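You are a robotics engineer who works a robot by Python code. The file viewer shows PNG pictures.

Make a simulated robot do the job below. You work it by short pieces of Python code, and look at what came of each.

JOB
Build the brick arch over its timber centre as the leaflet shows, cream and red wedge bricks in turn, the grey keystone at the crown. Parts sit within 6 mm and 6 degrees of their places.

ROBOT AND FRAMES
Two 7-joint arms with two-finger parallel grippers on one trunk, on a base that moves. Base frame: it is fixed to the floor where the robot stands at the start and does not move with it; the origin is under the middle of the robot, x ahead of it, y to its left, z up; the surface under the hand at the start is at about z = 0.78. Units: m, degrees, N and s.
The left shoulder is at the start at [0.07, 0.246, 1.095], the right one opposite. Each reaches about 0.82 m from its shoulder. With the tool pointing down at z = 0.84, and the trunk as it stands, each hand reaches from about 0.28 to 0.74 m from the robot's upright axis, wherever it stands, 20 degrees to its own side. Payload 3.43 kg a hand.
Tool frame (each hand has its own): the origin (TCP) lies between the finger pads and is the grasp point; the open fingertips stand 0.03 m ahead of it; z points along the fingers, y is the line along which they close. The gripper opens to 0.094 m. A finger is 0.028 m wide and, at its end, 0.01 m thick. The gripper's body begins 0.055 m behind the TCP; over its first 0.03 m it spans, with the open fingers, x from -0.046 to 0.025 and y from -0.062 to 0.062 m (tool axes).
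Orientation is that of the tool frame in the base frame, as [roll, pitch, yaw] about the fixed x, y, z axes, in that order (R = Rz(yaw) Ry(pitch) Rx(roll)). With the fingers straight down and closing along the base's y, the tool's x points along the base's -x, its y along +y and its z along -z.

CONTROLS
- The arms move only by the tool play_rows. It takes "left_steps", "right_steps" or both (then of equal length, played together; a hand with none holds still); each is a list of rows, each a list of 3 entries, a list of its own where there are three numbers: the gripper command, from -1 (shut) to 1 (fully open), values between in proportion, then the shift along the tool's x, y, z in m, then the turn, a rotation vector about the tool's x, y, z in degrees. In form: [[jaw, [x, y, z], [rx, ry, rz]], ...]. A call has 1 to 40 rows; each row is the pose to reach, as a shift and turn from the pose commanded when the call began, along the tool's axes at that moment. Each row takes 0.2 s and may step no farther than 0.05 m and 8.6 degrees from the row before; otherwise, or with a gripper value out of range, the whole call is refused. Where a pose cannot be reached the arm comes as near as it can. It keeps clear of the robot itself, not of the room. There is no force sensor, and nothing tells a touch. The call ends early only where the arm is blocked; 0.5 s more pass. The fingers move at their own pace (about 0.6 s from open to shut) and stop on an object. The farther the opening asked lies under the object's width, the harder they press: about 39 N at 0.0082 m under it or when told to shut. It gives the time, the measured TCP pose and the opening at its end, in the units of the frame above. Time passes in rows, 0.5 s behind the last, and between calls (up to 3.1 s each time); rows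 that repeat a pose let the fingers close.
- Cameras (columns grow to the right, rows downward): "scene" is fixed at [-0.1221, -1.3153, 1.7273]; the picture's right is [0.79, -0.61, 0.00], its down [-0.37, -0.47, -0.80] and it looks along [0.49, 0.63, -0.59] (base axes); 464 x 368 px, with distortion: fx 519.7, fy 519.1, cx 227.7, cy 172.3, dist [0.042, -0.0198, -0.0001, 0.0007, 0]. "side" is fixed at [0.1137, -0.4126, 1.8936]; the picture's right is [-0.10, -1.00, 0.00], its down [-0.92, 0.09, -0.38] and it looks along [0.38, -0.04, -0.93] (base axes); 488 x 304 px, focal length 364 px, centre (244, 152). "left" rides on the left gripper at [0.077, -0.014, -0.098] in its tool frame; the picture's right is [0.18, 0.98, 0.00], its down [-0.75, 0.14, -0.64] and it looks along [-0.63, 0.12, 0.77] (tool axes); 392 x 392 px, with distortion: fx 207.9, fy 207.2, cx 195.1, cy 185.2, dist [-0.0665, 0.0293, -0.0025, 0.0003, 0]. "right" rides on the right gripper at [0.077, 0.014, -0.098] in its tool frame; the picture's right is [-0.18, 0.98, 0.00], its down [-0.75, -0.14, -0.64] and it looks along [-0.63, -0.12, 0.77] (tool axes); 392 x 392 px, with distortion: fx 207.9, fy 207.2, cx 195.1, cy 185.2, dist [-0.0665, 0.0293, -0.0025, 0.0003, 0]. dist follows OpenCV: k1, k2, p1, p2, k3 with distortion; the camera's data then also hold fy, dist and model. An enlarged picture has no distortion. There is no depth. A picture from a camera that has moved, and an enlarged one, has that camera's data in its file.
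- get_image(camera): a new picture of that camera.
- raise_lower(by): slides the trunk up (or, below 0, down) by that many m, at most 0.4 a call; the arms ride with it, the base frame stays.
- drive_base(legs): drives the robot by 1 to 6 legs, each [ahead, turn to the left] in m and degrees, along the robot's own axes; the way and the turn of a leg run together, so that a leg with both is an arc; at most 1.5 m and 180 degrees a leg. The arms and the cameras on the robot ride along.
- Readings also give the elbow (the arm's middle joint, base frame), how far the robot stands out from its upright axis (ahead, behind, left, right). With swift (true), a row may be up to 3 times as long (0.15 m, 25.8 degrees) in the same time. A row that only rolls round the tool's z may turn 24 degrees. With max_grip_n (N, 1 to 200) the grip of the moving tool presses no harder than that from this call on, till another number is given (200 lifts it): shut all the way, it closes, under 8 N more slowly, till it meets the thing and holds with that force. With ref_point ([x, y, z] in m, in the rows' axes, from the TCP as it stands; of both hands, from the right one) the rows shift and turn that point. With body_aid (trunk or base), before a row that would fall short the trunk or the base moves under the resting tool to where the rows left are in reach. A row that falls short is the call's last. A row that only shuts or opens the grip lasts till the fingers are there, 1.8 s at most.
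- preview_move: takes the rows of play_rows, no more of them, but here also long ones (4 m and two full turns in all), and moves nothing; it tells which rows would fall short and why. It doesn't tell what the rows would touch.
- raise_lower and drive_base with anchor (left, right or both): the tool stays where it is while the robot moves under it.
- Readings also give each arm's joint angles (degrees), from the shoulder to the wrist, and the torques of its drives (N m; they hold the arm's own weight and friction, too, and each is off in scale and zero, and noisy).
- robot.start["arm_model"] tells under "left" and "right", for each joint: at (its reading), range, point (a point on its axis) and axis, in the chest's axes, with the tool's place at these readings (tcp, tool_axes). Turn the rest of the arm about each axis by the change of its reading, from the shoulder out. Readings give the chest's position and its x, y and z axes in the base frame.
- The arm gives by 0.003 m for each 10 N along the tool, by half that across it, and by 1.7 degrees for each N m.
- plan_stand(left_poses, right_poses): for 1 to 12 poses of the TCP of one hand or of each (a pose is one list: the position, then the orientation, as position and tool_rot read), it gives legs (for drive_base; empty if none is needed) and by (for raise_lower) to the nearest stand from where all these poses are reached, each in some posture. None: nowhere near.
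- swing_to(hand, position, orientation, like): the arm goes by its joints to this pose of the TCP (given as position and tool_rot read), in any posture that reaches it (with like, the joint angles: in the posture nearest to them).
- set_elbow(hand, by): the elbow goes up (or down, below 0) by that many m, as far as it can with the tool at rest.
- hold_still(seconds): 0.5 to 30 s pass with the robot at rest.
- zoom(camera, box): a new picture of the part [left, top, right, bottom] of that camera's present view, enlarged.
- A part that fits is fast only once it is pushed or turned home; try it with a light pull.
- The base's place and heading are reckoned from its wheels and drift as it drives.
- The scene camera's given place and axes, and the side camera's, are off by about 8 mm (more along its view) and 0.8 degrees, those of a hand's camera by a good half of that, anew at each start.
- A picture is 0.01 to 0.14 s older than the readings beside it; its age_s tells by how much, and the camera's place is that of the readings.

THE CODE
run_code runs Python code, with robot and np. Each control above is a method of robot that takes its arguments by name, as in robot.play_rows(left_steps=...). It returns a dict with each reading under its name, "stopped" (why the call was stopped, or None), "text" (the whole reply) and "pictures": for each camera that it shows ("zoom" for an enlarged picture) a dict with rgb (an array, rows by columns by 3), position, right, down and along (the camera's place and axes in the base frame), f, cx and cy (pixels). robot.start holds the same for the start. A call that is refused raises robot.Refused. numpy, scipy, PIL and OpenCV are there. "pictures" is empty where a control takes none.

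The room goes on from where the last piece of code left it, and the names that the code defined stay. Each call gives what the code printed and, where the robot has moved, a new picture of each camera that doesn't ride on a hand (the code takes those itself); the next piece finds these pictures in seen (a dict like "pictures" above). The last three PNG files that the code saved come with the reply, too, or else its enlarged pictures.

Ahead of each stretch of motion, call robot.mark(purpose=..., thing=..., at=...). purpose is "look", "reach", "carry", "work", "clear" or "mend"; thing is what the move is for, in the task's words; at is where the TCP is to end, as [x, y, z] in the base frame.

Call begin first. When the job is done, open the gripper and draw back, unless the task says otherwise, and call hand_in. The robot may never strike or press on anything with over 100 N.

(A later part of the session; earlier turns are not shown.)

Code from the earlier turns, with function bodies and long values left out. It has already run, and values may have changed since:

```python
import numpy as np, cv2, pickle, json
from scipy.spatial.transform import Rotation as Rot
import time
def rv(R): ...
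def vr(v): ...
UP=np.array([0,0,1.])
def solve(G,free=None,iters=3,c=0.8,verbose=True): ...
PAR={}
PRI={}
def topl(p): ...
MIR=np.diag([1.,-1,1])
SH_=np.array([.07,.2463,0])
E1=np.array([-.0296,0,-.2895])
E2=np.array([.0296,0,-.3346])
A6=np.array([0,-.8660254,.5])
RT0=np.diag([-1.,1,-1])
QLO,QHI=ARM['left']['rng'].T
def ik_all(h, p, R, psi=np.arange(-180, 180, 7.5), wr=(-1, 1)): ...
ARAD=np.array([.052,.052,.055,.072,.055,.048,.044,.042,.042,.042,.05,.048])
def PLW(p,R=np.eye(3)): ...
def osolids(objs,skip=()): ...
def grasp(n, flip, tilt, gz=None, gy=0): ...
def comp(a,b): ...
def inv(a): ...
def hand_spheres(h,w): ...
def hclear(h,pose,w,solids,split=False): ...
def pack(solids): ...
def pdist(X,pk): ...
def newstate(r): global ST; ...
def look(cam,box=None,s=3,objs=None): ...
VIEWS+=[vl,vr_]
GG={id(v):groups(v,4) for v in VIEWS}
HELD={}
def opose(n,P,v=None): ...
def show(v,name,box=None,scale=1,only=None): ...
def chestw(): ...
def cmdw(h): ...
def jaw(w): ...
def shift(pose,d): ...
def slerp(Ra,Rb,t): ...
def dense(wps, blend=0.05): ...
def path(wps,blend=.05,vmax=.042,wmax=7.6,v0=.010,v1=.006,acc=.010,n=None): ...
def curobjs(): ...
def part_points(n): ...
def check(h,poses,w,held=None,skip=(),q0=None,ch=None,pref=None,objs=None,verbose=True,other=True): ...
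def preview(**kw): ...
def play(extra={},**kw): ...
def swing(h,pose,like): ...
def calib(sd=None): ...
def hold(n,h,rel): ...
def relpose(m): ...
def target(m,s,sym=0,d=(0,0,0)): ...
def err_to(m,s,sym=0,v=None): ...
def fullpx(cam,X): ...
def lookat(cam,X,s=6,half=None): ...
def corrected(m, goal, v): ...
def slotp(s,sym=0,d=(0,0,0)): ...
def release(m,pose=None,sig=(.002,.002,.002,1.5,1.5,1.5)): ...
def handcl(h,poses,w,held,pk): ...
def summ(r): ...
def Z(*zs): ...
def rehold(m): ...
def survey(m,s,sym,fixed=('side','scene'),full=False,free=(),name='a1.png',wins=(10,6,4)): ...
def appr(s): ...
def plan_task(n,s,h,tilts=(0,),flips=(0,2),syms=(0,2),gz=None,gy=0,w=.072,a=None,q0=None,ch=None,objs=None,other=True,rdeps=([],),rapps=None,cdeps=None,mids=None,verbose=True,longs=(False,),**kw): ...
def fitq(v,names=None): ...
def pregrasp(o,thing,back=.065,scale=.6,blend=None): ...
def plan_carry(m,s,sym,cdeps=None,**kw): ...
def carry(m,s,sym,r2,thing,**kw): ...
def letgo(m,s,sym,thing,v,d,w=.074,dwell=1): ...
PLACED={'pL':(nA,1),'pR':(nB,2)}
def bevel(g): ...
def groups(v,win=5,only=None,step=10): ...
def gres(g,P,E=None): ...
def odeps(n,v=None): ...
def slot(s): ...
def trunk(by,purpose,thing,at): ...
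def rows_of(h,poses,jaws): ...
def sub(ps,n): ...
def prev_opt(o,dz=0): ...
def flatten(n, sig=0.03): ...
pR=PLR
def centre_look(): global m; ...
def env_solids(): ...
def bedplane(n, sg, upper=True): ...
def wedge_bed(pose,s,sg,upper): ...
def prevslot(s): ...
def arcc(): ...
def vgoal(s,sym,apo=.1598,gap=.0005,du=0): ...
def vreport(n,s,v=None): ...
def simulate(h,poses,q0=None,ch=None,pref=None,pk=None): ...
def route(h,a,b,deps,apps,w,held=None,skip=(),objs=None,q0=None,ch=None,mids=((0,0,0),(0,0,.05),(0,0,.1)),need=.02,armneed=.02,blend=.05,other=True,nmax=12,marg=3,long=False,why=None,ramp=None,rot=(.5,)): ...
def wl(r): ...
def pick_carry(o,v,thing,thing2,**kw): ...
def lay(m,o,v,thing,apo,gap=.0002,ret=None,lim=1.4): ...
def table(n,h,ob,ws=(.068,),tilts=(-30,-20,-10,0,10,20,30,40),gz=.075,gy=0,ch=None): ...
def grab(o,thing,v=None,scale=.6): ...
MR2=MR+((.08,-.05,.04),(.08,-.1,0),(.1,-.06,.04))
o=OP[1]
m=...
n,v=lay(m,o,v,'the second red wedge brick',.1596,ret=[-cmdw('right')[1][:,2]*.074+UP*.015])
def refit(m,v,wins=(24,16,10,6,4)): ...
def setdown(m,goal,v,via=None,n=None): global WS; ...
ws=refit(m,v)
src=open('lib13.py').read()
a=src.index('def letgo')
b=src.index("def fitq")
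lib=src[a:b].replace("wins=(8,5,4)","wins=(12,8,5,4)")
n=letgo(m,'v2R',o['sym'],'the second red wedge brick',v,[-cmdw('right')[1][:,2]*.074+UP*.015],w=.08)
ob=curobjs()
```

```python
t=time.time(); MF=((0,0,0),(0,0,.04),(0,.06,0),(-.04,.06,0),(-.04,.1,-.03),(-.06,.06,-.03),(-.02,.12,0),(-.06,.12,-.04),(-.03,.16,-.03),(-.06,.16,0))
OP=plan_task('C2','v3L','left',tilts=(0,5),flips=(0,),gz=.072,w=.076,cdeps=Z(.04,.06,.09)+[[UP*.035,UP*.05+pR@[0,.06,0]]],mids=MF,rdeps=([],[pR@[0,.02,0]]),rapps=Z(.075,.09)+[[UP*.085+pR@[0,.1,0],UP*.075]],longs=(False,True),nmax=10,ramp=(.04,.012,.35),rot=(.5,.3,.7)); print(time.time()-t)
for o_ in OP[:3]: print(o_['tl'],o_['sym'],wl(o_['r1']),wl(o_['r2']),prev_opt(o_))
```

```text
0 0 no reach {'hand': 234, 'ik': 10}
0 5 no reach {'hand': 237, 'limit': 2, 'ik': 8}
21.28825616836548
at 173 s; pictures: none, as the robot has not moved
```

```python
lib=r'''
def W_(p,R): return PLW(p)[0],R
'''
exec(lib); open('lib17.py','a').write(lib)
dz=.04; ch=shift(chestw(),[0,0,dz]); a=shift(cmdw('left'),[0,0,dz]); print(topl(a[0]))
for tl in(0,5):
    g=grasp('C2',0,tl,.072); pk=comp(ob['C2'],g)
    wps=[a,W_([-.09,.33,.2],slerp(a[1],pk[1],.6)),W_([-.128,.24,.155],pk[1]),shift(pk,[0,0,.075]),pk]
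    ps=path(wps,np.array([.1,.05,.02]),vmax=.038,acc=.008); L=check('left',ps,.076,ch=ch,verbose=2); q0=L[-1,10:]
    for sym in(0,2):
        why=[]; hv,ap=appr('v3L')
        r2=route('left',pk,comp(slotp('v3L',sym,hv),g),[[UP*.03,UP*.045+pR@[0,.07,0]],[UP*.03,UP*.06+pR@[0,.13,0]],[UP*.05]],ap,.06,held=('C2',inv(g)),skip=['C2'],q0=q0,ch=ch,mids=MF,why=why,ramp=(.04,.012,.35),rot=(.5,.3,.7))
        print(tl,sym,{x:why.count(x) for x in why},summ(r2)+str(wl(r2)) if r2 else None)
        if r2: print(preview(left=([shift(p,[0,0,-dz]) for p in sub(ps,18)+sub(r2['poses'],22)],.5)))
```

```text
[0.0005 0.2888 0.311 ]
left   i fing body held  arm armW othr  psi marg jump   q
        0   33   87  999   88   88  463   69   49    2  113   77   41   95   27  -91  -88
        2   30   83  999   90   90  464   73   44    6  117   83   38  100   17  -83  -82
        4   29   79  999   94   94  463   81   36   11  119   95   41  108   -3  -73  -68
        6   38   76  999   99   99  461   87   28   10  115  104   47  116  -23  -66  -50
        8   48   65  999  104  104  459   88   21    9  109  109   53  123  -41  -62  -31
       10   57   65  999  107  107  459   88   15   11  103  111   57  129  -59  -59  -10
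       12   63   54  999   92   91  460   87    8   15   98  108   59  136  -77  -60   18
       14   53   49  999   71   71  463   86    3   16   95   99   59  141  -90  -68   51
       15   44   50  999   66   66  464   85    2   16   94   93   58  142  -92  -74   67
       16   34   48  999   60   60  454   84    3   15   95   85   57  141  -91  -79   82
       17   25   46  999   54   54  422   83    3   16   94   74   56  141  -90  -83   98
       18   21   47  999   54   54  392   82    4    9   93   65   57  140  -90  -83  107
       20   10   49  999   56   56  362   82    8    4   88   54   57  136  -95  -80  114
       21   10   49  999   55   55  365   82   10    3   85   53   56  134  -98  -78  114
       22   10   43  999   55   52  368   82   12    2   83   52   56  132 -101  -77  114
       24   10   27  999   55   50  371   82   14    1   80   51   56  130 -103  -75  114
0 0 {'hand': 417} n27 len0.77 arm55/51 oth369 marg4 jump16 psi82 q[99, 76, 69, 113, -18, -66, -64][[-0.132, 0.154, 0.072], [-0.132, 0.154, 0.102], [-0.132, 0.284, 0.132], [-0.126, 0.403, 0.283], [-0.0, 0.201, 0.434], [-0.0, 0.189, 0.327], [-0.0, 0.191, 0.298]]
every row is in reach
0 2 {'hand': 417} n25 len0.77 arm50/50 oth369 marg7 jump12 psi85 q[88, 76, 81, 113, -21, -68, 119][[-0.132, 0.154, 0.072], [-0.132, 0.154, 0.102], [-0.132, 0.284, 0.132], [-0.126, 0.403, 0.283], [-0.0, 0.201, 0.434], [-0.0, 0.189, 0.327], [-0.0, 0.191, 0.298]]
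every row is in reach
left   i fing body held  arm armW othr  psi marg jump   q
        0   33   87  999   88   88  462   69   49    2  113   77   41   95   27  -91  -88
        2   31   84  999   90   90  464   73   44    6  115   83   40  100   18  -84  -82
        4   28   81  999   96   96  464   80   37   10  118   93   41  107   -1  -75  -68
        6   37   77  999  102  102  462   86   30    9  115  102   47  114  -20  -68  -51
        8   47   67  999  107  107  460   88   23    9  109  107   53  121  -37  -64  -32
       10   56   60  999  110  110  460   87   17   10  103  109   57  127  -53  -62  -13
       12   63   51  999   92   91  461   86   11   13   98  107   60  133  -69  -63   12
       14   56   43  999   66   66  463   85    6   15   94  100   62  138  -81  -69   41
       16   42   45  999   50   50  464   84    5   14   94   88   60  139  -85  -78   70
       18   23   38  999   37   37  419   82    6   13   93   71   59  138  -82  -85   97
       20   11   40  999   39   39  363   82    8    6   90   56   60  136  -84  -83  109
       21   10   40  999   40   40  362   82   11    4   86   54   59  133  -88  -80  109
       22   10   40  999   40   40  365   82   13    3   84   53   59  131  -91  -78  109
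       24   10   29  999   39   39  369   82   16    1   80   51   58  128  -95  -76  108
       25   10   24  999   39   39  370   82   17    1   79   51   58  127  -95  -75  108
5 0 {'hand': 417} n27 len0.77 arm39/39 oth369 marg6 jump14 psi83 q[101, 75, 69, 115, -24, -67, -58][[-0.132, 0.154, 0.072], [-0.132, 0.154, 0.102], [-0.132, 0.284, 0.132], [-0.126, 0.403, 0.283], [-0.0, 0.201, 0.434], [-0.0, 0.189, 0.327], [-0.0, 0.191, 0.298]]
every row is in reach
5 2 {'hand': 417, 'jump': 2} n27 len0.78 arm35/35 oth369 marg10 jump11 psi82 q[94, 76, 71, 112, -13, -66, 111][[-0.132, 0.154, 0.072], [-0.132, 0.154, 0.102], [-0.132, 0.284, 0.132], [-0.126, 0.403, 0.283], [-0.0, 0.201, 0.434], [-0.0, 0.189, 0.327], [-0.0, 0.191, 0.298]]
every row is in reach
at 173 s; pictures: scene, side
```

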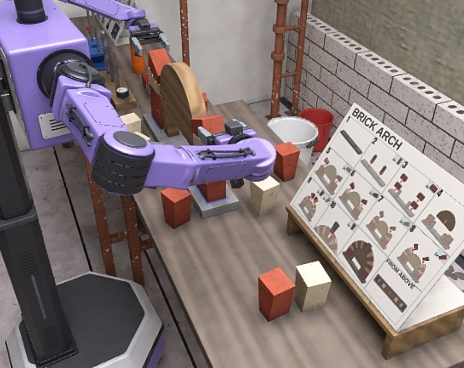

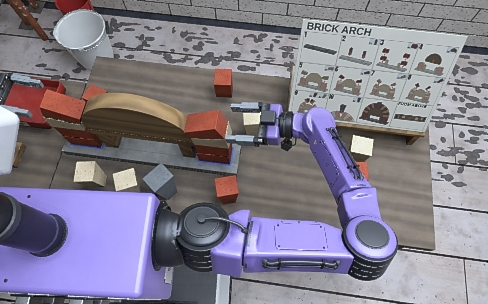

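```python
lib=r'''
def route_opt(h,a,b,dep,app,mids,fr,w,held=None,skip=(),objs=None,q0=None,ch=None,need=.022,armneed=.032,marg=7,other=True,ramp=None,iters=260,long=False,seed=0,tmax=45,blend=.04):
    ob=objs or curobjs(); env=env_solids(); pk=pack(osolids(ob,skip)+env); pk2=pack(osolids(ob,skip)+env[2:]); zt=PAR['zt'][0]; Hs,nf=hand_spheres(h,w)
    ra,rb,sl=ramp or (CRAMP if held else RRAMP); rng=np.random.default_rng(seed); t0=time.time()
    if held is not None: pts=part_points(held[0])@held[1][1].T+held[1][0]
    A=[a]+[shift(a,d) for d in dep]; B=[shift(b,d) for d in app]+[b]; r=rv(b[1]@a[1].T)
    if long: r=r*(1-360/np.linalg.norm(r))
    def build(x):
        x=x.reshape(-1,7); M=[(PLW(y[:3])[0],vr(y[4:7]*100)@vr(r*y[3])@a[1]) for y in x]
        return A+M+B,np.array([blend]*(len(A)-1)+[.15]*len(M)+[blend]*(len(B)-1))
    def cost(x,best):
        wps,bl=build(x); D=dense(wps,bl); D=D[::4]+[D[-1]]; P=np.array([p for p,R in D]); RR=np.array([R for p,R in D]); Rr=Rot.from_matrix(RR)
        dp=np.linalg.norm(np.diff(P,axis=0),axis=1); dr=np.degrees((Rr[1:]*Rr[:-1].inv()).magnitude())
        U=np.diff(P,axis=0)[dp>1e-5]; U/=np.linalg.norm(U,axis=1)[:,None]; turn=np.arccos(np.clip((U[1:]*U[:-1]).sum(1),-1,1))
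        c=np.maximum(dp/.038,dr/7.6).sum()+dp.sum()/.038*.6+dr.sum()/7.6*.3+turn.sum()*.8+(np.clip(turn-.45,0,None)).sum()*6
        da=np.linalg.norm(P-P[0],axis=1); db=np.linalg.norm(P-P[-1],axis=1)
        def vio(x): return max(0,(np.minimum(need,np.minimum(x[0]-.003+sl*np.clip(da-ra,0,None),x[-1]-.003+sl*np.clip(db-rb,0,None)))-x).max())*1000
        pen=0
        if held is not None:
            Y=np.einsum('nij,kj->nki',RR,pts)+P[:,None]; pen+=vio(pdist(Y,pk2).min(1))+vio(Y[...,2].min(1)-zt)
        d=pdist(np.einsum('nij,kj->nki',RR,Hs[:,:3])+P[:,None],pk)-Hs[:,3]; pen+=vio(d[:,:nf].min(1))+vio(d[:,nf:].min(1))
        if c+2*pen>best: return 1e9,None
        ps=path(wps,bl,vmax=.038,acc=.008); sim=simulate(h,ps,q0,ch,None,pk); bad=sum(s is None for s in sim); sim=[s for s in sim if s]
        pa=40*bad+max(0,min(armneed,sim[0]['cl'],sim[-1]['cl'])-.001-min(s['cl'] for s in sim))*1000+2*max(0,min(marg,sim[0]['m'],sim[-1]['m'])-min(s['m'] for s in sim))+.5*max(0,max(s['jump'] for s in sim)-18)+max(0,min(30,sim[0]['q'][3],sim[-1]['q'][3])-min(s['q'][3] for s in sim))
        return c+2*pen+2*pa,(wps,bl,ps,pen,pa)
    x=np.ravel([[*m,f,0,0,0] for m,f in zip(mids,fr)]).astype(float); best,info=cost(x,1e8); sg=np.tile([.025,.025,.025,.1,.06,.06,.06],len(mids)); s=1.
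    for it in range(iters):
        y=x+rng.normal(size=len(x))*sg*s*(rng.random(len(x))<.45); c,i2=cost(y,best)
        if c<best: best,info,x=c,i2,y; s=min(1.5,s*1.25)
        else: s=max(.25,s*.96)
        if time.time()-t0>tmax: break
    wps,bl,ps,pen,pa=info; L=check(h,ps,w,held,skip,q0,ch,objs=ob,verbose=False,other=other)
    return dict(poses=ps,L=L,len=sum(np.linalg.norm(ps[i+1][0]-ps[i][0]) for i in range(len(ps)-1)),q=L[-1,10:],wps=wps,bl=bl,pen=(round(pen,1),round(pa,1)),x=x.reshape(-1,7))
'''
exec(lib); open('lib18.py','w').write(lib)
g=grasp('C2',0,4,.072); pk=comp(ob['C2'],g)
trunk(.04,'reach','the third cream wedge brick',pk)
t=time.time(); r1=route_opt('left',cmdw('left'),pk,[],[UP*.07],[[-.09,.33,.2],[-.128,.24,.155]],[.6,1],.076,marg=5,iters=200,blend=.025); print(time.time()-t,summ(r1),r1['pen'],wl(r1))
R2={}
for sym in(0,2):
    hv,ap=appr('v3L'); r2=route_opt('left',pk,comp(slotp('v3L',sym,hv),g),[UP*.035],ap[0],[[-.135,.3,.14],[-.08,.36,.33]],[.1,.7],.06,held=('C2',inv(g)),skip=['C2'],q0=r1['q'],ramp=(.04,.012,.35),marg=5,iters=300,blend=.03)
    print(sym,time.time()-t,summ(r2),r2['pen'],wl(r2)); R2[sym]=r2
```

```text
trunk None 0.045 [-0.836, 0.004] [0.1943, -0.091, 1.2547]
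left [-0.3  0.3 -1.1] [-0.01  0.01 -0.02] [112.6, 75.6, 40.6, 94.1, 29.5, -92.8, -89.1]
right [0.4 0.4 0.3] [-0.17  0.05  0.19] [68.8, 97.1, 88.1, 112.1, 13.1, -78.1, -87.6]
13.639367818832397 n24 len0.35 arm38/38 oth369 marg5 jump17 psi73 q[90, 46, 47, 128, -96, -67, 110] (0, 0.0) [[0.0, 0.289, 0.311], [-0.102, 0.282, 0.198], [-0.11, 0.221, 0.169], [-0.132, 0.154, 0.142], [-0.132, 0.154, 0.072]]
0 41.714611530303955 n22 len0.45 arm42/42 oth375 marg6 jump17 psi79 q[112, 74, 56, 114, -20, -65, -62] (0, 0.0) [[-0.132, 0.154, 0.072], [-0.132, 0.154, 0.107], [-0.102, 0.281, 0.212], [-0.099, 0.239, 0.365], [-0.0, 0.188, 0.338], [-0.0, 0.191, 0.298]]
2 68.8465404510498 n20 len0.44 arm39/39 oth375 marg7 jump15 psi72 q[122, 71, 41, 112, -4, -62, 102] (0, 0.0) [[-0.132, 0.154, 0.072], [-0.132, 0.154, 0.107], [-0.162, 0.268, 0.186], [-0.104, 0.212, 0.34], [-0.0, 0.188, 0.338], [-0.0, 0.191, 0.298]]
at 174 s; pictures: scene, side
```

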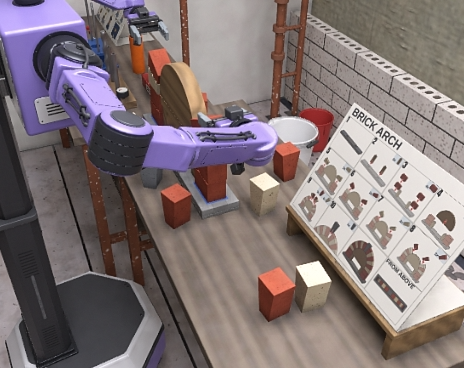

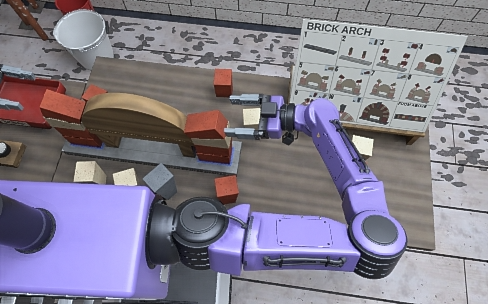

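```python
o=dict(n='C2',s='v3L',h='left',fl=0,tl=4,sym=2,g=g,r1=r1,r2=R2[2],w=.076); t_=prev_opt(o); print(t_)
check('left',r1['poses'],.076,verbose=2); check('left',o['r2']['poses'],.06,held=('C2',inv(g)),skip=['C2'],q0=r1['q'],verbose=2)
if t_.startswith('every'): v=pregrasp(o,'the third cream wedge brick',back=.07)
```

```text
every row is in reach
left   i fing body held  arm armW othr  psi marg jump   q
        0   32   88  999   89   89  461   69   49    2  113   77   41   95   27  -91  -88
        2   27   88  999   95   95  462   73   44    6  117   82   39  100   17  -83  -81
        4   24   79  999  107  107  462   81   35   11  122   91   39  109   -3  -74  -66
        6   24   70  999  119  119  462   87   27   10  119   99   45  117  -23  -68  -45
        8   27   57  999  126  112  461   89   20   11  115  102   50  124  -41  -67  -24
       10   30   50  999   97   96  461   90   14   11  112  103   53  130  -55  -69   -2
       12   37   35  999   82   82  461   88   10   12  108  100   54  134  -67  -72   21
       14   50   30  999   54   54  462   85    7   14  111   91   47  137  -76  -75   47
       15   52   29  999   38   38  443   81    6   17  109   81   46  138  -81  -73   63
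       16   38   37  999   39   39  416   78    5   17  107   71   46  139  -85  -72   80
       18   12   41  999   42   42  372   74    8   11  102   53   48  136  -86  -73  106
       19   10   42  999   43   43  369   73   10    4   98   49   48  134  -89  -71  110
       20   10   42  999   42   42  373   73   12    3   95   48   47  132  -92  -70  110
       22   10   30  999   42   40  376   73   16    2   91   47   47  128  -96  -68  110
       23   10   25  999   42   38  377   73   16    1   90   46   47  128  -96  -67  110
left   i fing body held  arm armW othr  psi marg jump   q
        0   28   35    9   42   42  376   73   15    1   91   47   47  129  -95  -68  110
        1   28   42   25   42   42  375   73   13    3   94   48   47  131  -93  -69  110
        2   39   41   43   42   42  384   74   10    5   97   53   47  134  -88  -70  109
        4   79   39   68   41   41  427   77    7   10  104   71   45  137  -77  -75  104
        5   79   38   75   39   39  438   80    7    9  107   80   45  137  -70  -80  103
        6   75   34   78   39   39  447   83    7    9  111   87   45  137  -61  -86  103
        8   59   26   67   86   85  458   87   10   10  112   92   55  134  -42  -94  108
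       10   35   38   45  113  113  447   88   14   15  134   90   40  130  -26  -94  115
       12   47   45   30  125  125  429   84   20    5  136   84   40  124  -15  -84  115
       14   48   43   33  124  124  424   78   26    6  132   77   40  118   -8  -73  112
       16   45   38   21  117  117  418   74   30    4  126   72   41  114   -4  -65  107
       18   23   26    9  101  101  420   73   32    2  122   71   41  112   -4  -63  103
       19   19   25    7   95   95  421   72   32    1  122   71   41  112   -4  -62  102
min clear [ 12.  30. 999.  38.  38. 365.] psi 75.0
left t 179.0 stop None err mm [-0.3 -0.6 -1.4] deg [-0.12 -0.09  0.15] w 0.0765 psi 75 q [99.6, 51.5, 50.1, 136.4, -85.1, -75.0, 110.5] chest z 1.2547
n 330 med 0.355 inl 0.827
{'P2@s': (35, 0.17), 'C2': (115, 0.75), 'C3': (111, 0.39), 'A@s': (7, 0.63), 'PL': (60, 0.2)}
at 179 s; pictures: scene, side, a1.png
```

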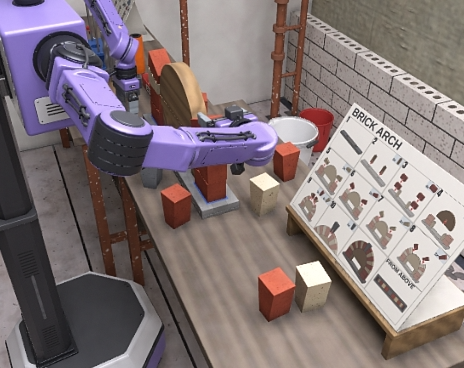

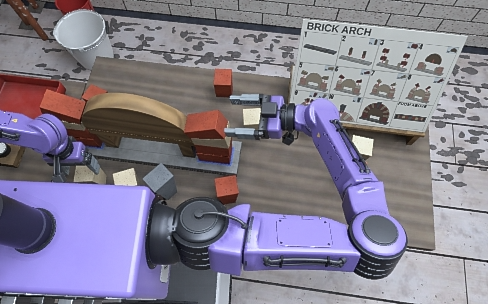

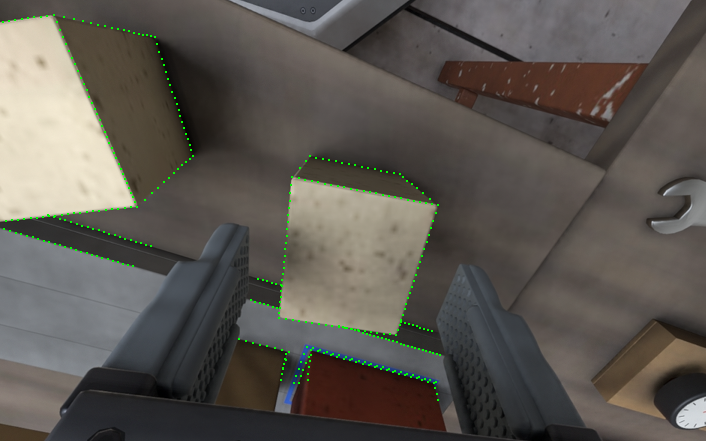

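```python
lib=r'''
def pick_carry2(o,v,thing,thing2,napp=1,ndep=1,minarm=25,fixed=('side','scene')):
    h=o['h']; n=o['n']; fq=fitq(v); s=o['s']
    if n not in fq or fq[n][0]<50 or fq[n][1]>1.2: print('part not confirmed',fq); return None,None,None
    L=check(h,path([cmdw(h),comp(opose(n,PAR),o['g'])]),o['w'],verbose=False)
    if not L[:,4].min()>minarm: print('arm too near',L[:,4]); return None,None,None
    m=grab(o,thing,v,scale=.4)
    if m is None: return None,None,None
    return carry2(m,o,thing2,napp,ndep,minarm,fixed)
def carry2(m,o,thing2,napp=1,ndep=1,minarm=25,fixed=('side','scene')):
    h=o['h']; s=o['s']; wps=list(o['r2']['wps']); hv=o.get('hv',appr(s)[0]); goal=o['goal'] if 'goal' in o else (vgoal(s,o['sym']) if s[0]=='v' else slotp(s,o['sym']))
    end=comp(shift(goal,hv),inv(relpose(m))); c=cmdw(h); d0=c[0]-wps[0][0]; d1=end[0]-wps[-1][0]
    for i in range(ndep+1): wps[i]=(wps[i][0]+d0,c[1])
    for i in range(napp+1): wps[-1-i]=(wps[-1-i][0]+d1,end[1])
    ps=path(wps,o['r2']['bl'],vmax=.038,acc=.008,v1=o.get('v1',.006)); L=check(h,ps,.06,held=(m,relpose(m)),verbose=False); t_=preview(**{h:(ps,-1)}); print('carry clear',L[:,1:7].min(0).round(),'marg',L[:,8].min().round(),t_)
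    if t_.startswith('every') and L[:,4].min()>minarm and .057<ST[h+'_width']<.063 and fitq(VIEWS[-1],[m])[m][0]>50:
        m,v,ws=carry(m,s,o['sym'],dict(poses=ps),thing2,wins=(20,12,6,4),fixed=fixed)
        if s[0]=='v': print(vreport(m,s,v),[fitq(x,[m]) for x in [v]+ws])
        show(ws[0],'a3.png'); return m,v,ws
    print('stopped after the grip'); return m,None,None
'''
exec(lib); open('lib18.py','a').write(lib)
m,v,ws=pick_carry2(o,v,'the third cream wedge brick','the third cream wedge brick onto the left haunch')
```

```text
min clear [  9.  25. 999.  42.  40. 366.]
left t 181.6 stop None err mm [-1.3 -0.4 -2.1] deg [-0.22 -0.09  0.16] w 0.0603 psi 74 q [88.6, 46.5, 48.0, 127.6, -97.4, -67.5, 110.3] chest z 1.2568
n 208 med 0.325 inl 0.788
C2@h in hand [ 0.0493  0.6015 -1.3682] [-0.2788  0.2557  0.0642] {'C2@h': (124, 0.7), 'C3': (74, 0.15), 'PL': (9, 0.31)}
carry clear [ 18.  23.   6.  39.  39. 376.] marg 6.0 every row is in reach
left t 186.3 stop None err mm [ 0.3 -1.8 -1.5] deg [ 0.03 -0.14 -0.17] w 0.0603 psi 77 q [109.8, 74.0, 54.4, 112.7, -10.5, -63.1, 107.3] chest z 1.2564
n 410 med 0.271 inl 0.946
hand only [ 0.39 -0.57  4.16] [-0.27 -0.01 -0.09] | all [ 0.48 -0.21  4.56] [-0.23 -0.12 -0.19] | in hand [-0.0048  0.0006  0.07   -0.3201  0.6411  0.0957]
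v3L gap in/out 5.43 4.94 apo 163.10 | off nominal: u 0.6 rad 2.4 tan 3.7 ang 0.32 [{'C2@hx': (127, 0.52)}, {'C2@hx': (88, 0.23)}, {'C2@hx': (56, 0.12)}]
at 186 s; pictures: scene, side, a2.png, a1.png, a3.png
```

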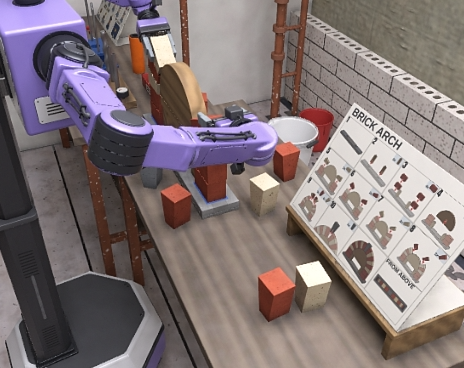

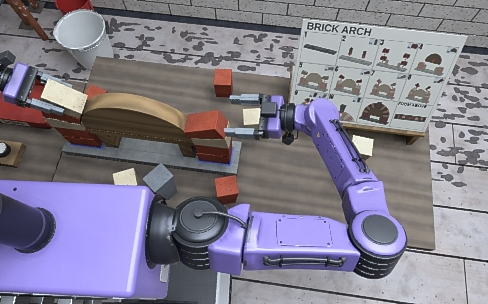

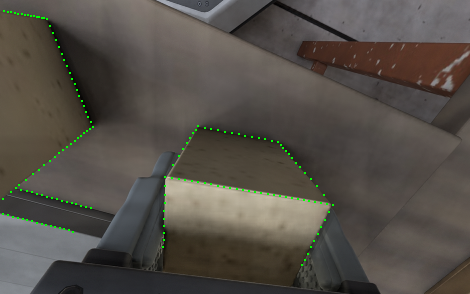

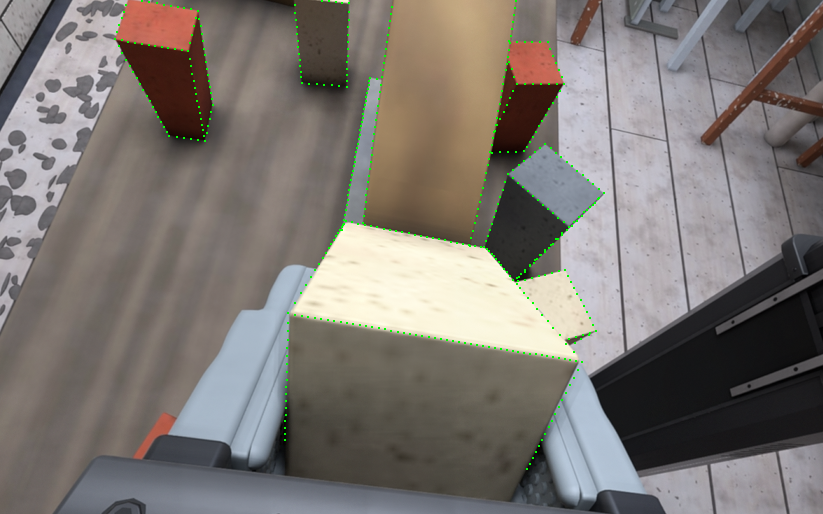

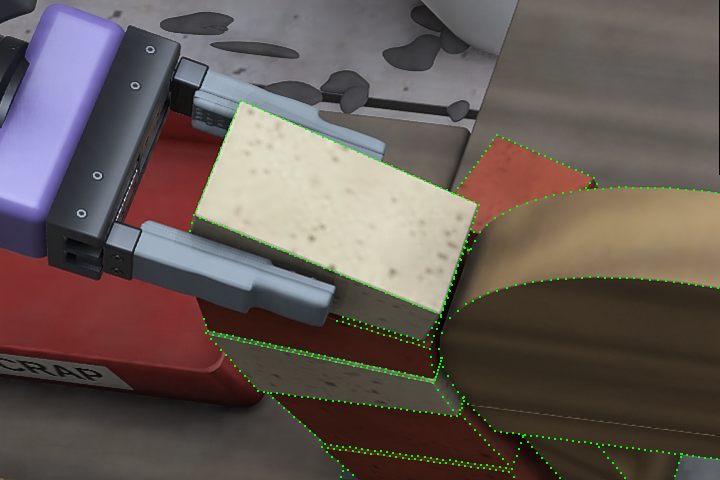

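```python
n,v=lay(m,o,v,'the third cream wedge brick',.1596,gap=.0001,ret=[-cmdw('left')[1][:,2]*.075])
if n:
    t=time.time(); ob=curobjs()
    table('C5','right',ob,(.074,),tilts=(-20,-15,-10,10,15,20),gz=.078)
    OP=plan_task('C5','v3R','right',tilts=(-15,15),gz=.078,w=.074,cdeps=Z(.06,.1,.14,.18),mids=MR2,rdeps=([],[pR@[0,-.02,0]]),nmax=8); print(time.time()-t)
    for o_ in OP[:3]: print(o_['fl'],o_['tl'],o_['sym'],wl(o_['r1']),wl(o_['r2']),prev_opt(o_))
```

```text
left t 187.4 stop None err mm [1.3 1.6 0.5] deg [-0.28 -0.24  0.03] w 0.0603 psi 77 q [109.4, 74.2, 54.1, 112.9, -10.8, -62.2, 106.6] chest z 1.2565
v3L gap in/out 1.42 0.85 apo 160.93 | off nominal: u 0.2 rad 0.2 tan -0.1 ang 0.41
min clear [ 13.  28. 999.  93.  93. 426.]
left t 189.3 stop None err mm [ 0.2  0.2 -2.5] deg [0.04 0.22 0.18] w 0.0802 psi 81 q [116.0, 80.8, 54.0, 108.0, -6.5, -78.4, 113.6] chest z 1.2565
n 1134 med 0.326 inl 0.887
C2@s v3L [ 0.07 -1.62 -1.  ] [-0.32  0.06 -0.14] [{'C2@s': (106, 0.58)}, {'C2@s': (107, 0.33)}, {'C2@s': (71, 0.26)}]
v3L gap in/out 1.15 0.50 apo 158.79 | off nominal: u 0.2 rad -1.9 tan -0.2 ang 0.36
C5 0 -20 wrist [ 0.13 -0.38  0.26] fing [23] body 12 arm 0:32 15:34 30:34 45:34 60:34 75:34 90:34 105:34
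C5 0 -15 wrist [ 0.12 -0.36  0.26] fing [21] body 18 arm 0:38 15:39 30:39 45:39 60:39 75:39 90:39 105:39
C5 0 -10 wrist [ 0.12 -0.35  0.27] fing [20] body 24 arm 0:44 15:44 30:35 45:30 60:31 75:33 90:34 105:35
C5 0 10 wrist [ 0.11 -0.28  0.27] fing [27] body 16 arm 0:7 15:11 30:8 45:7 60:6 75:6 90:6 105:6
C5 0 15 wrist [ 0.11 -0.27  0.26] fing [27] body 14 arm 0:1 15:4 30:3 45:3 60:2 75:2 90:2 105:2
C5 0 20 wrist [ 0.1  -0.25  0.26] fing [29] body 13 arm 0:-3 15:-5 30:0 45:0 60:0 75:0 90:0 105:0
C5 2 -20 wrist [ 0.1  -0.25  0.26] fing [29] body 16 arm 0:-3 15:-5 30:0 45:0 60:0 75:0 90:0 105:0
C5 2 -15 wrist [ 0.11 -0.27  0.26] fing [27] body 18 arm 0:1 15:4 30:3 45:3 60:2 75:2 90:2 105:2
C5 2 -10 wrist [ 0.11 -0.28  0.27] fing [27] body 19 arm 0:7 15:11 30:8 45:7 60:6 75:6 90:6 105:6
C5 2 10 wrist [ 0.12 -0.35  0.27] fing [20] body 36 arm 0:44 15:44 30:35 45:30 60:31 75:33 90:34 105:35
C5 2 15 wrist [ 0.12 -0.36  0.26] fing [21] body 29 arm 0:38 15:39 30:39 45:39 60:39 75:39 90:39 105:39
C5 2 20 wrist [ 0.13 -0.38  0.26] fing [23] body 19 arm 0:32 15:34 30:34 45:34 60:34 75:34 90:34 105:34
0 -15 0 no carry {'hand': 37, 'limit': 7, 'ik': 1}
0 -15 2 no carry {'hand': 123, 'jump': 8}
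2 15 2 no carry {'hand': 123, 'jump': 8}
#0 fl2 tilt15 sym0 [21. 27.  9. 31.] 
     R n30 len0.29 arm40/40 oth454 marg22 jump19 psi86 q[59, 61, 96, 85, -67, -75, 125] 
     C n32 len0.42 arm44/44 oth388 marg14 jump8 psi91 q[63, 85, 112, 129, -46, -69, -31]
13.412529468536377
2 15 0 [[0.0, -0.292, 0.31], [0.0, -0.312, 0.31], [0.119, -0.332, 0.146], [0.116, -0.314, 0.078]] [[0.116, -0.314, 0.078], [0.116, -0.314, 0.218], [0.098, -0.253, 0.32], [-0.0, -0.193, 0.342], [-0.0, -0.196, 0.302]] every row is in reach
at 189 s; pictures: scene, side, a2.png
```

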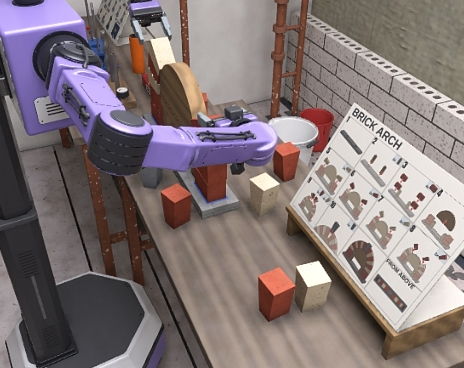

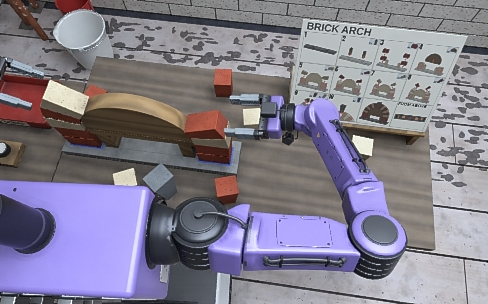

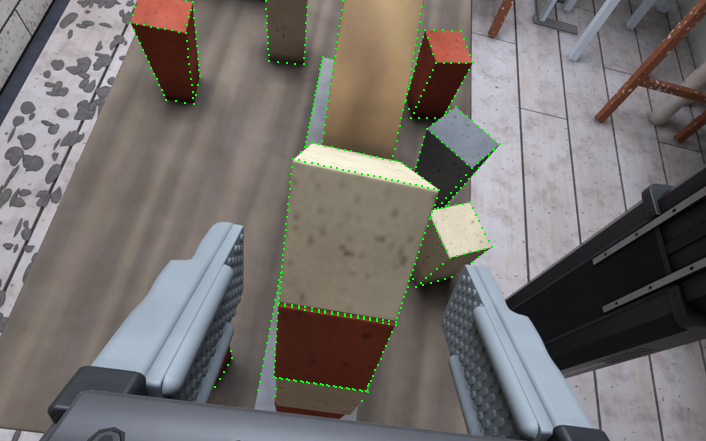

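```python
t=time.time(); g=grasp('C5',0,-13,.078); pk=comp(ob['C5'],g); print(hclear('right',pk,.074,osolids(ob,['C5'])+env_solids(),1))
r1=route_opt('right',cmdw('right'),pk,[],[-pk[1][:,2]*.07],[[.06,-.35,.26]],[.6],.074,iters=120,blend=.03); print(time.time()-t,summ(r1),r1['pen'],wl(r1))
hv,ap=appr('v3R')
r2=route_opt('right',pk,comp(slotp('v3R',2,hv),g),[UP*.04],ap[0],[[.11,-.3,.24],[.06,-.25,.35]],[.2,.7],.06,held=('C5',inv(g)),skip=['C5'],q0=r1['q'],ramp=(.04,.012,.35),iters=300,blend=.03)
print(time.time()-t,summ(r2),r2['pen'],wl(r2))
o=dict(n='C5',s='v3R',h='right',sym=2,g=g,r1=r1,r2=r2,w=.074); t_=prev_opt(o); print(t_)
check('right',r1['poses'],.074,verbose=2); check('right',r2['poses'],.06,held=('C5',inv(g)),skip=['C5'],q0=r1['q'],verbose=2);
```

```text
(np.float64(0.020611244723773386), np.float64(0.02061698300307651))
4.412516355514526 n16 len0.27 arm42/41 oth454 marg33 jump9 psi81 q[67, 61, 86, 86, -67, -72, -54] (0, 0.0) [[0.0, -0.292, 0.31], [0.056, -0.312, 0.236], [0.119, -0.329, 0.146], [0.116, -0.314, 0.078]]
45.20140767097473 n18 len0.43 arm45/42 oth385 marg4 jump28 psi83 q[21, 90, 141, 124, -12, -55, -77] (0, np.float64(10.7)) [[0.116, -0.314, 0.078], [0.116, -0.314, 0.118], [0.122, -0.301, 0.226], [0.085, -0.238, 0.385], [-0.0, -0.193, 0.342], [-0.0, -0.196, 0.302]]
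every row is in reach
right   i fing body held  arm armW othr  psi marg jump   q
        0   33   98  999  170  170  462   76   33    2   68   96   88  111   11  -78  -87
        2   26   95  999  160  160  463   77   39    5   70   91   87  105    3  -77  -84
        4   28   85  999  131  131  462   80   45    9   66   84   94   99  -13  -77  -77
        6   34   57  999  111  111  461   82   48    9   68   79   94   96  -31  -77  -68
        8   42   39  999   94   94  460   84   50    8   71   73   92   94  -47  -78  -59
       10   16   42  999   74   71  458   84   52    6   72   67   89   92  -59  -80  -52
       11    9   37  999   60   58  456   83   54    4   71   65   87   90  -63  -78  -51
       12    9   33  999   53   51  455   82   55    2   69   63   87   89  -65  -76  -52
       14    9   23  999   44   43  454   81   57    1   67   61   86   87  -66  -72  -54
       15    9   21  999   42   41  454   81   58    1   67   61   86   86  -67  -72  -54
right   i fing body held  arm armW othr  psi marg jump   q
        0   28   25    9   45   42  454   82   57    1   67   62   87   87  -66  -73  -53
        2   43   32   30   60   57  456   83   53    5   71   65   88   91  -60  -77  -54
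        4   45   43   57   75   75  458   85   54   10   71   68   93   89  -43  -81  -65
        6   41   64   53  110  110  460   88   50    4   74   73   96   94  -32  -83  -62
        8   31   71   42  159  159  459   92   39   10   81   78   99  105  -34  -81  -45
       10   60   75   27  150  150  419   93   26    7   80   84  104  118  -32  -73  -36
       12   62   56   38  139  139  398   89   21   11   64   89  111  123  -22  -62  -54
       14   44   37   21  101  101  385   85   19   10   55   91  112  125  -12  -56  -70
       16   21   30    8   87   87  387   83    4   28   19   90  143  124  -11  -55  -76
       17   16   28    5   87   87  388   83    6    3   21   90  141  124  -12  -55  -77
at 189 s; pictures: scene, side
```

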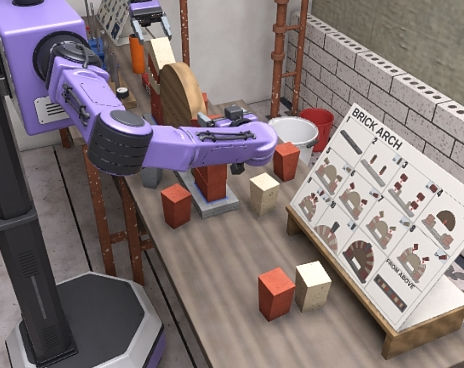

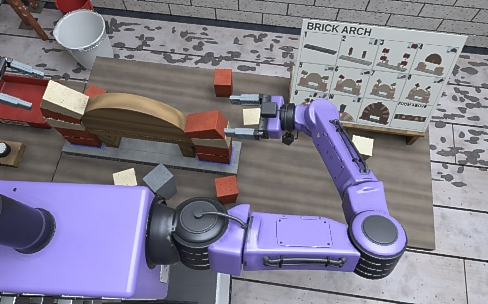

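```python
lib=r'''
def _R(ax,t):
    c,s=np.cos(t),np.sin(t); x,y,z=ax; C=1-c
    return np.array([[c+x*x*C,x*y*C-z*s,x*z*C+y*s],[y*x*C+z*s,c+y*y*C,y*z*C-x*s],[z*x*C-y*s,z*y*C+x*s,c+z*z*C]])
CAX=np.array([[0,-1,0],[1,0,0],[0,0,1],[0,1,0],[0,0,1],A6,[0,0,1]],float)
def cfk(q):
    R=np.eye(3); X=np.zeros((7,3)); t=np.radians(q)
    for i in range(7):
        X[i]=R@CAX[i]; R=R@_R(CAX[i],t[i])
        if i==2: El=SH_+R@E1
        if i==3: W=El+R@E2
    Rt=R@RT0; p=W+Rt[:,2]*.19; O=np.array([SH_,SH_,SH_,El,W,W,W])
    return p,Rt,np.r_[np.cross(X,p-O).T,X.T],X,El,W
def simulate(h,poses,q0=None,ch=None,pref=None,pk=None,wide=False):
    ch=ch or chestw(); q=np.array(ST[h+'_joint angles'] if q0 is None else q0,float); out=[]; ich=inv(ch)
    for pose in poses:
        p,R=comp(ich,pose); p0,R0=p,R
        if h=='right': p=MIR@p; R=MIR@R@MIR
        qs=q.copy(); ok=False
        for it in range(14):
            a,B,J,X,El,W=cfk(q); D=R@B.T; e=np.r_[p-a,.5*np.array([D[2,1]-D[1,2],D[0,2]-D[2,0],D[1,0]-D[0,1]])]
            if abs(e[:3]).max()<3e-4 and abs(e[3:]).max()<2e-3: ok=True; break
            w=np.ones(7)
            for k in range(2):
                Jw=J*w; dq=np.degrees(w*(Jw.T@np.linalg.solve(Jw@J.T+1e-6*np.eye(6),e)))
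                if k==0:
                    room=np.where(dq>0,QHI-q,q-QLO); w=np.clip(room/10,.01,1)**2
                    if w.min()==1: break
            s=abs(dq).max(); q=q+dq*min(1,6/s)
        m=np.minimum(q-QLO,QHI-q).min()
        if not ok or m<0: out.append(None); q=np.clip(q,QLO+.5,QHI-.5); continue
        a3=-X[2]; a5=-X[4]; a6=X[5]; P4=W-a5*.2275
        S=np.array([SH_+a3*.08,SH_+a3*.16,SH_+a3*.24,El,P4-a5*.04,P4+a5*.01,P4+a5*.05,P4+a5*.09+a6*.008,P4+a5*.13+a6*.013,P4+a5*.165+a6*.022,W+a6*.03,W])
        n=(W-SH_)/np.linalg.norm(W-SH_); up=UP-n[2]*n; up/=np.linalg.norm(up); ps=np.degrees(np.arctan2((El-SH_)@np.cross(up,n),(El-SH_)@up))
        if h=='right': S=S@MIR
        Sw=S@ch[1].T+ch[0]; cl=cw=9
        if pk is not None:
            cl=cw=(pdist(Sw,pk)-ARAD).min()
            if wide:
                r=ik_all(h,p0,R0,ps+np.array([-15.,-7,7,15]),(np.sign(q[5]),))
                if r is not None: cw=min(cl,(pdist(r[2]@ch[1].T+ch[0],pk)-ARAD).min())
        out.append(dict(q=q.copy(),psi=ps,m=m,jump=abs(q-qs).max(),cl=cl,cw=cw,S=Sw))
    return out
'''
src=open('lib10.py').read(); a=src.index('def check'); b=src.index('def preview')
lib+=src[a:b].replace("simulate(h,poses,q0,ch,pref,pk)","simulate(h,poses,q0,ch,pref,pk,True)")
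exec(lib); open('lib19.py','w').write(lib)
t=time.time(); r1['L']=check('right',r1['poses'],.074,verbose=4); r1['q']=r1['L'][-1,10:]; print(time.time()-t)
r2=route_opt('right',pk,comp(slotp('v3R',2,hv),g),[UP*.04],ap[0],[[.11,-.3,.24],[.06,-.25,.35]],[.2,.7],.06,held=('C5',inv(g)),skip=['C5'],q0=r1['q'],ramp=(.04,.012,.35),iters=400,blend=.03)
print(time.time()-t,summ(r2),r2['pen'],wl(r2)); o['r2']=r2
check('right',r2['poses'],.06,held=('C5',inv(g)),skip=['C5'],q0=r1['q'],verbose=2); t_=prev_opt(o); print(t_)
```

```text
right   i fing body held  arm armW othr  psi marg jump   q
        0   33   98  999  170  170  462   76   33    2   69   96   88  111   11  -78  -87
        4   28   85  999  131  131  462   79   45    8   70   84   90   99  -13  -77  -77
        8   42   39  999   94   94  460   82   50    8   75   73   87   94  -46  -77  -60
       11    9   37  999   60   58  456   81   54    4   74   65   83   90  -62  -76  -52
       12    9   33  999   53   51  455   80   55    3   73   63   82   89  -64  -74  -53
       15    9   21  999   42   41  454   79   58    1   70   61   82   86  -66  -70  -55
0.057378292083740234
23.237911462783813 n16 len0.39 arm44/42 oth385 marg19 jump7 psi83 q[69, 90, 92, 124, -11, -55, -77] (0, 0.0) [[0.116, -0.314, 0.078], [0.116, -0.314, 0.118], [0.11, -0.255, 0.24], [0.103, -0.212, 0.335], [-0.0, -0.193, 0.342], [-0.0, -0.196, 0.302]]
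right   i fing body held  arm armW othr  psi marg jump   q
        0   27   25    9   44   42  454   79   57    1   71   61   82   87  -65  -71  -54
        2   41   25   29   52   50  456   81   52    3   74   65   83   92  -61  -75  -51
        4   38   23   53   77   76  458   84   48    7   76   69   88   96  -49  -74  -52
        6   36   37   51   96   96  453   87   43    6   78   73   92  101  -37  -73  -53
        8   26   49   40  131  131  411   90   38    5   79   76   96  106  -26  -70  -55
       10   51   46   30  123  123  392   88   26    6   75   85   97  118  -18  -62  -61
       12   42   36   20   99   99  385   85   19    5   72   91   95  125  -12  -57  -70
       14   21   29    8   87   87  387   83   20    2   70   90   92  124  -12  -55  -76
       15   16   28    5   87   87  388   83   20    1   69   90   92  124  -11  -55  -77
every row is in reach
at 189 s; pictures: scene, side
```

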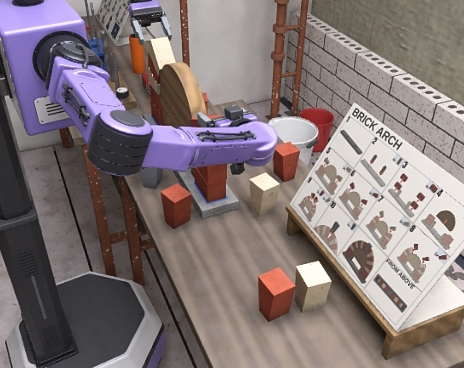

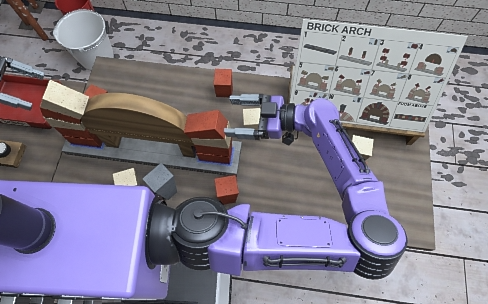

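```python
v=pregrasp(o,'the fourth cream wedge brick',back=.07)
if v is not None:
    m,v,ws=pick_carry2(o,v,'the fourth cream wedge brick','the fourth cream wedge brick onto the right haunch')
```

```text
min clear [ 15.  35. 999.  68.  65. 457.] psi 82.0
right t 192.7 stop None err mm [ 0.1 -1.8  2.5] deg [ 0.09 -0.01 -0.1 ] w 0.0743 psi 81 q [78.2, 66.7, 82.3, 92.2, -59.7, -79.8, -50.7] chest z 1.2537
n 312 med 0.297 inl 0.897
{'P4@s': (9, 0.13), 'R4': (43, 0.18), 'R5': (48, 0.32), 'C5': (122, 0.36), 'PL': (90, 0.32)}
min clear [  9.  19. 999.  41.  40. 454.]
right t 195.1 stop None err mm [ 1.4 -1.7  1.7] deg [ 0.09  0.09 -0.08] w 0.0603 psi 79 q [70.5, 60.7, 81.2, 86.3, -65.4, -69.9, -54.6] chest z 1.2546
n 266 med 0.342 inl 0.82
C5@h in hand [-0.5875 -0.3459  0.1551] [-0.0135  0.0286 -0.1147] {'P4@s': (13, 0.18), 'R4': (33, 0.12), 'R5': (10, 0.18), 'C5@h': (130, 0.38), 'PL': (75, 0.38)}
carry clear [ 14.  23.   6.  44.  42. 387.] marg 19.0 every row is in reach
right t 198.8 stop None err mm [-0.   1.1 -0.1] deg [-0.31  0.04  0.  ] w 0.0603 psi 83 q [75.5, 90.0, 86.0, 123.9, -11.4, -55.1, -76.5] chest z 1.2555
n 141 med 0.281 inl 0.844
hand only [-0.94 -1.14  6.51] [-0.03  0.01  0.07] | all [-0.64 -0.91  6.71] [ 0.07 -0.1  -0.05] | in hand [ 0.0167 -0.0006  0.0761  0.1331 -0.0107 -0.1158]
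v3R gap in/out 7.25 7.61 apo 163.63 | off nominal: u -0.7 rad 4.6 tan 4.9 ang 0.13 [{'C5@hx': (34, 0.27)}, {'C5@hx': (76, 0.46)}, {}]
at 199 s; pictures: scene, side, a2.png, a1.png, a3.png
```

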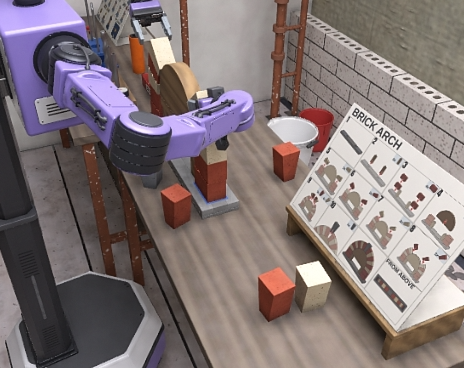

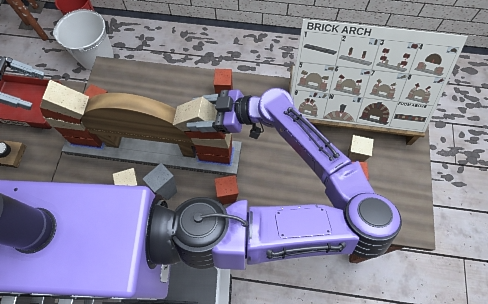

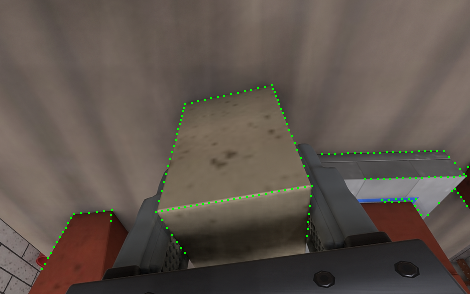

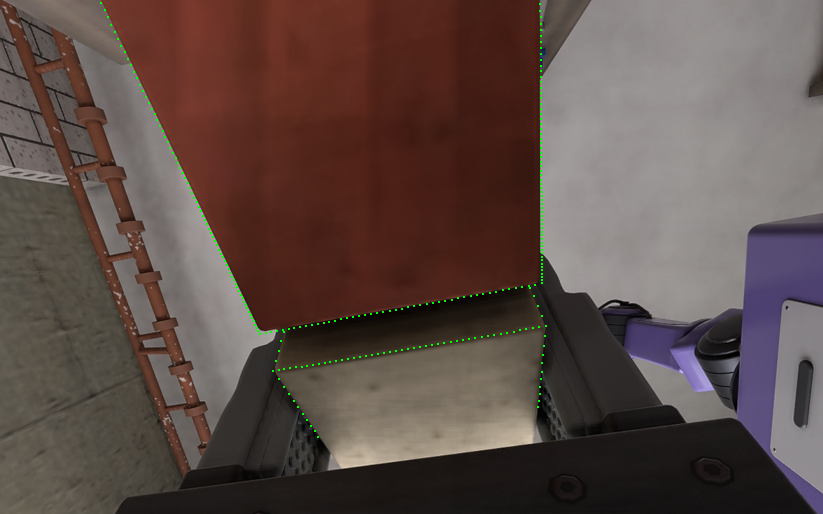

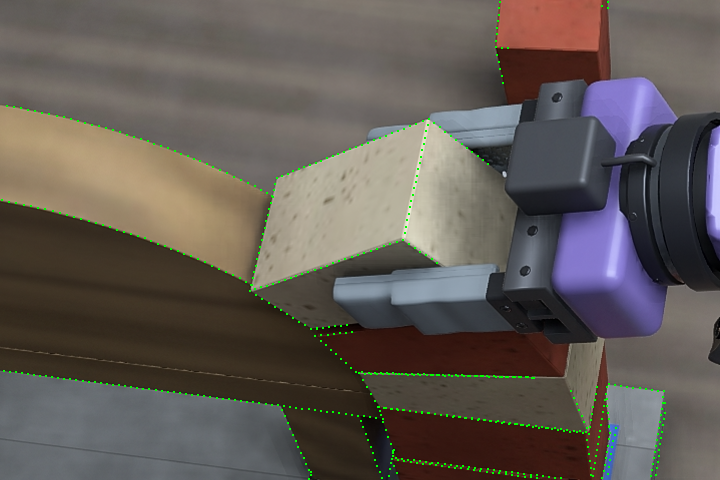

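```python
n,v=lay(m,o,v,'the fourth cream wedge brick',.1593,gap=.0002,ret=[-cmdw('right')[1][:,2]*.072])
lib=r'''
def audit(extra=(),name='a1.png',which=None,s=6):
    # fresh poses of all laid parts from new pictures of the fixed cameras (and any extra views)
    X=PLW([0,0,.24])[0]; ws=[lookat('side',X,s,(118,62)),lookat('scene',X,s,(62,105))]+list(extra); new=[]
    keep={k:PAR[k].copy() for k in PAR}; ks=['o_'+n for sl,(n,sym) in PLACED.items() if which is None or sl in which]; pri={k:PRI[k] for k in ks}
    for k in ks: PRI[k]=(PAR[k].copy(),np.array([.0008,.0008,.0008,.3,.3,.3]))
    for win in(8,5,4):
        G=sum([groups(w,win) for w in ws],[]); sd=solve(G,free=ks,iters=2,verbose=False)
    out={}
    for sl,(n,sym) in PLACED.items():
        k='o_'+n
        if k not in ks: continue
        d=PAR[k]-keep[k]; pR=opose('PL',PAR)[1]; out[sl]=PAR[k].copy()
        print(sl,n,'moved',(pR.T@d[:3]*1000).round(1),(pR.T@d[3:]).round(2),'n',sum(len(g['I']) for g in G if g['n']==n),vreport(n,sl) if sl[0]=='v' else err_to(n,sl,sym))
    show(ws[0],name); show(ws[1],'a3.png',scale=.7)
    for k in ks: PAR[k]=keep[k]; PRI[k]=pri[k]
    return ws,out
'''
exec(lib); open('lib19.py','a').write(lib)
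if n: wsA,outA=audit()
```

```text
right t 200.1 stop None err mm [ 0.1 -1.2  1.5] deg [-0.43 -0.03  0.25] w 0.0603 psi 82 q [75.1, 89.7, 85.2, 122.9, -10.7, -55.3, -78.1] chest z 1.2543
v3R gap in/out -0.37 -0.13 apo 160.64 | off nominal: u 1.0 rad 1.6 tan -2.4 ang 0.21
min clear [ 11.  34. 999.  95.  95. 397.]
right t 202.1 stop None err mm [-0.7 -1.5  4.1] deg [ 0.09 -0.42  0.1 ] w 0.0805 psi 81 q [74.3, 97.7, 89.5, 118.9, -2.6, -70.0, -76.4] chest z 1.2588
n 695 med 0.335 inl 0.894
C5@s v3R [ 0.76 -0.22 -1.99] [-0.31 -0.46  0.09] [{'C5@s': (77, 0.46)}, {'C5@s': (108, 0.17)}, {'C5@s': (2, 0.06)}]
v3R gap in/out -0.16 0.88 apo 158.11 | off nominal: u 0.6 rad -1.0 tan -1.5 ang 0.56
pL A@s moved [ 0. -0.  0.] [-0.01 -0.01 -0.02] n 20 (array([-0.56, -0.61,  0.08]), array([-0.01, -0.02, -0.37]))
pR B@s moved [ 0. -0. -0.] [0.01 0.   0.01] n 16 (array([-0.36, -0.64,  0.01]), array([ 0.01,  0.  , -0.12]))
b1L P2@s moved [ 0.  0. -0.] [-0.01 -0.07 -0.03] n 51 (array([-0.68,  1.24, -0.12]), array([-0.01, -0.08, -0.19]))
b2L P1@s moved [0.  0.2 0.1] [-0.06  0.01 -0.06] n 39 (array([ 0.79, -0.37,  0.33]), array([-0.06,  0.01, -0.27]))
b1R P4@s moved [ 0.  -0.  -0.1] [-0.06 -0.1   0.01] n 117 (array([-0.68,  0.37, -0.13]), array([-0.07, -0.11, -0.11]))
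b2R P3@s moved [-0.1  0.   0.3] [-0.01 -0.02 -0.01] n 79 (array([ 0.29, -1.28,  0.43]), array([-0.01, -0.03,  0.33]))
c CB@s moved [-0.  -0.1 -0. ] [ 0.01 -0.05  0.01] n 194 (array([ 0.34, -1.06, -0.1 ]), array([ 0.  , -0.06,  0.06]))
v1L C1@s moved [0.2 0.  0.1] [0.   0.11 0.07] n 86 v1L gap in/out 0.46 0.37 apo 160.32 | off nominal: u -0.8 rad -0.7 tan 0.0 ang 0.11
v1R C4@s moved [ 0.   0.1 -0. ] [-0.11  0.03  0.  ] n 61 v1R gap in/out 0.40 0.17 apo 160.22 | off nominal: u -0.2 rad 1.3 tan -0.3 ang 0.07
v2L R2@s moved [0.1 0.1 0.1] [ 0.05 -0.01 -0.03] n 105 v2L gap in/out 0.49 0.10 apo 160.04 | off nominal: u 0.4 rad -0.9 tan -0.4 ang 0.26
v2R R3@s moved [0.2 0.2 0.1] [-0.07  0.01  0.02] n 64 v2R gap in/out 1.09 0.16 apo 159.49 | off nominal: u -0.1 rad 0.5 tan -0.8 ang 0.48
v3L C2@s moved [ 0.2  0.4 -0.4] [-0.02  0.04  0.05] n 178 v3L gap in/out 0.66 -0.11 apo 159.00 | off nominal: u 0.4 rad -1.8 tan -0.7 ang 0.36
v3R C5@s moved [ 0. -0.  0.] [ 0.    0.02 -0.01] n 109 v3R gap in/out -0.30 0.62 apo 158.10 | off nominal: u 0.6 rad -0.9 tan -1.5 ang 0.55
at 202 s; pictures: scene, side, a2.png, a1.png, a3.png
```

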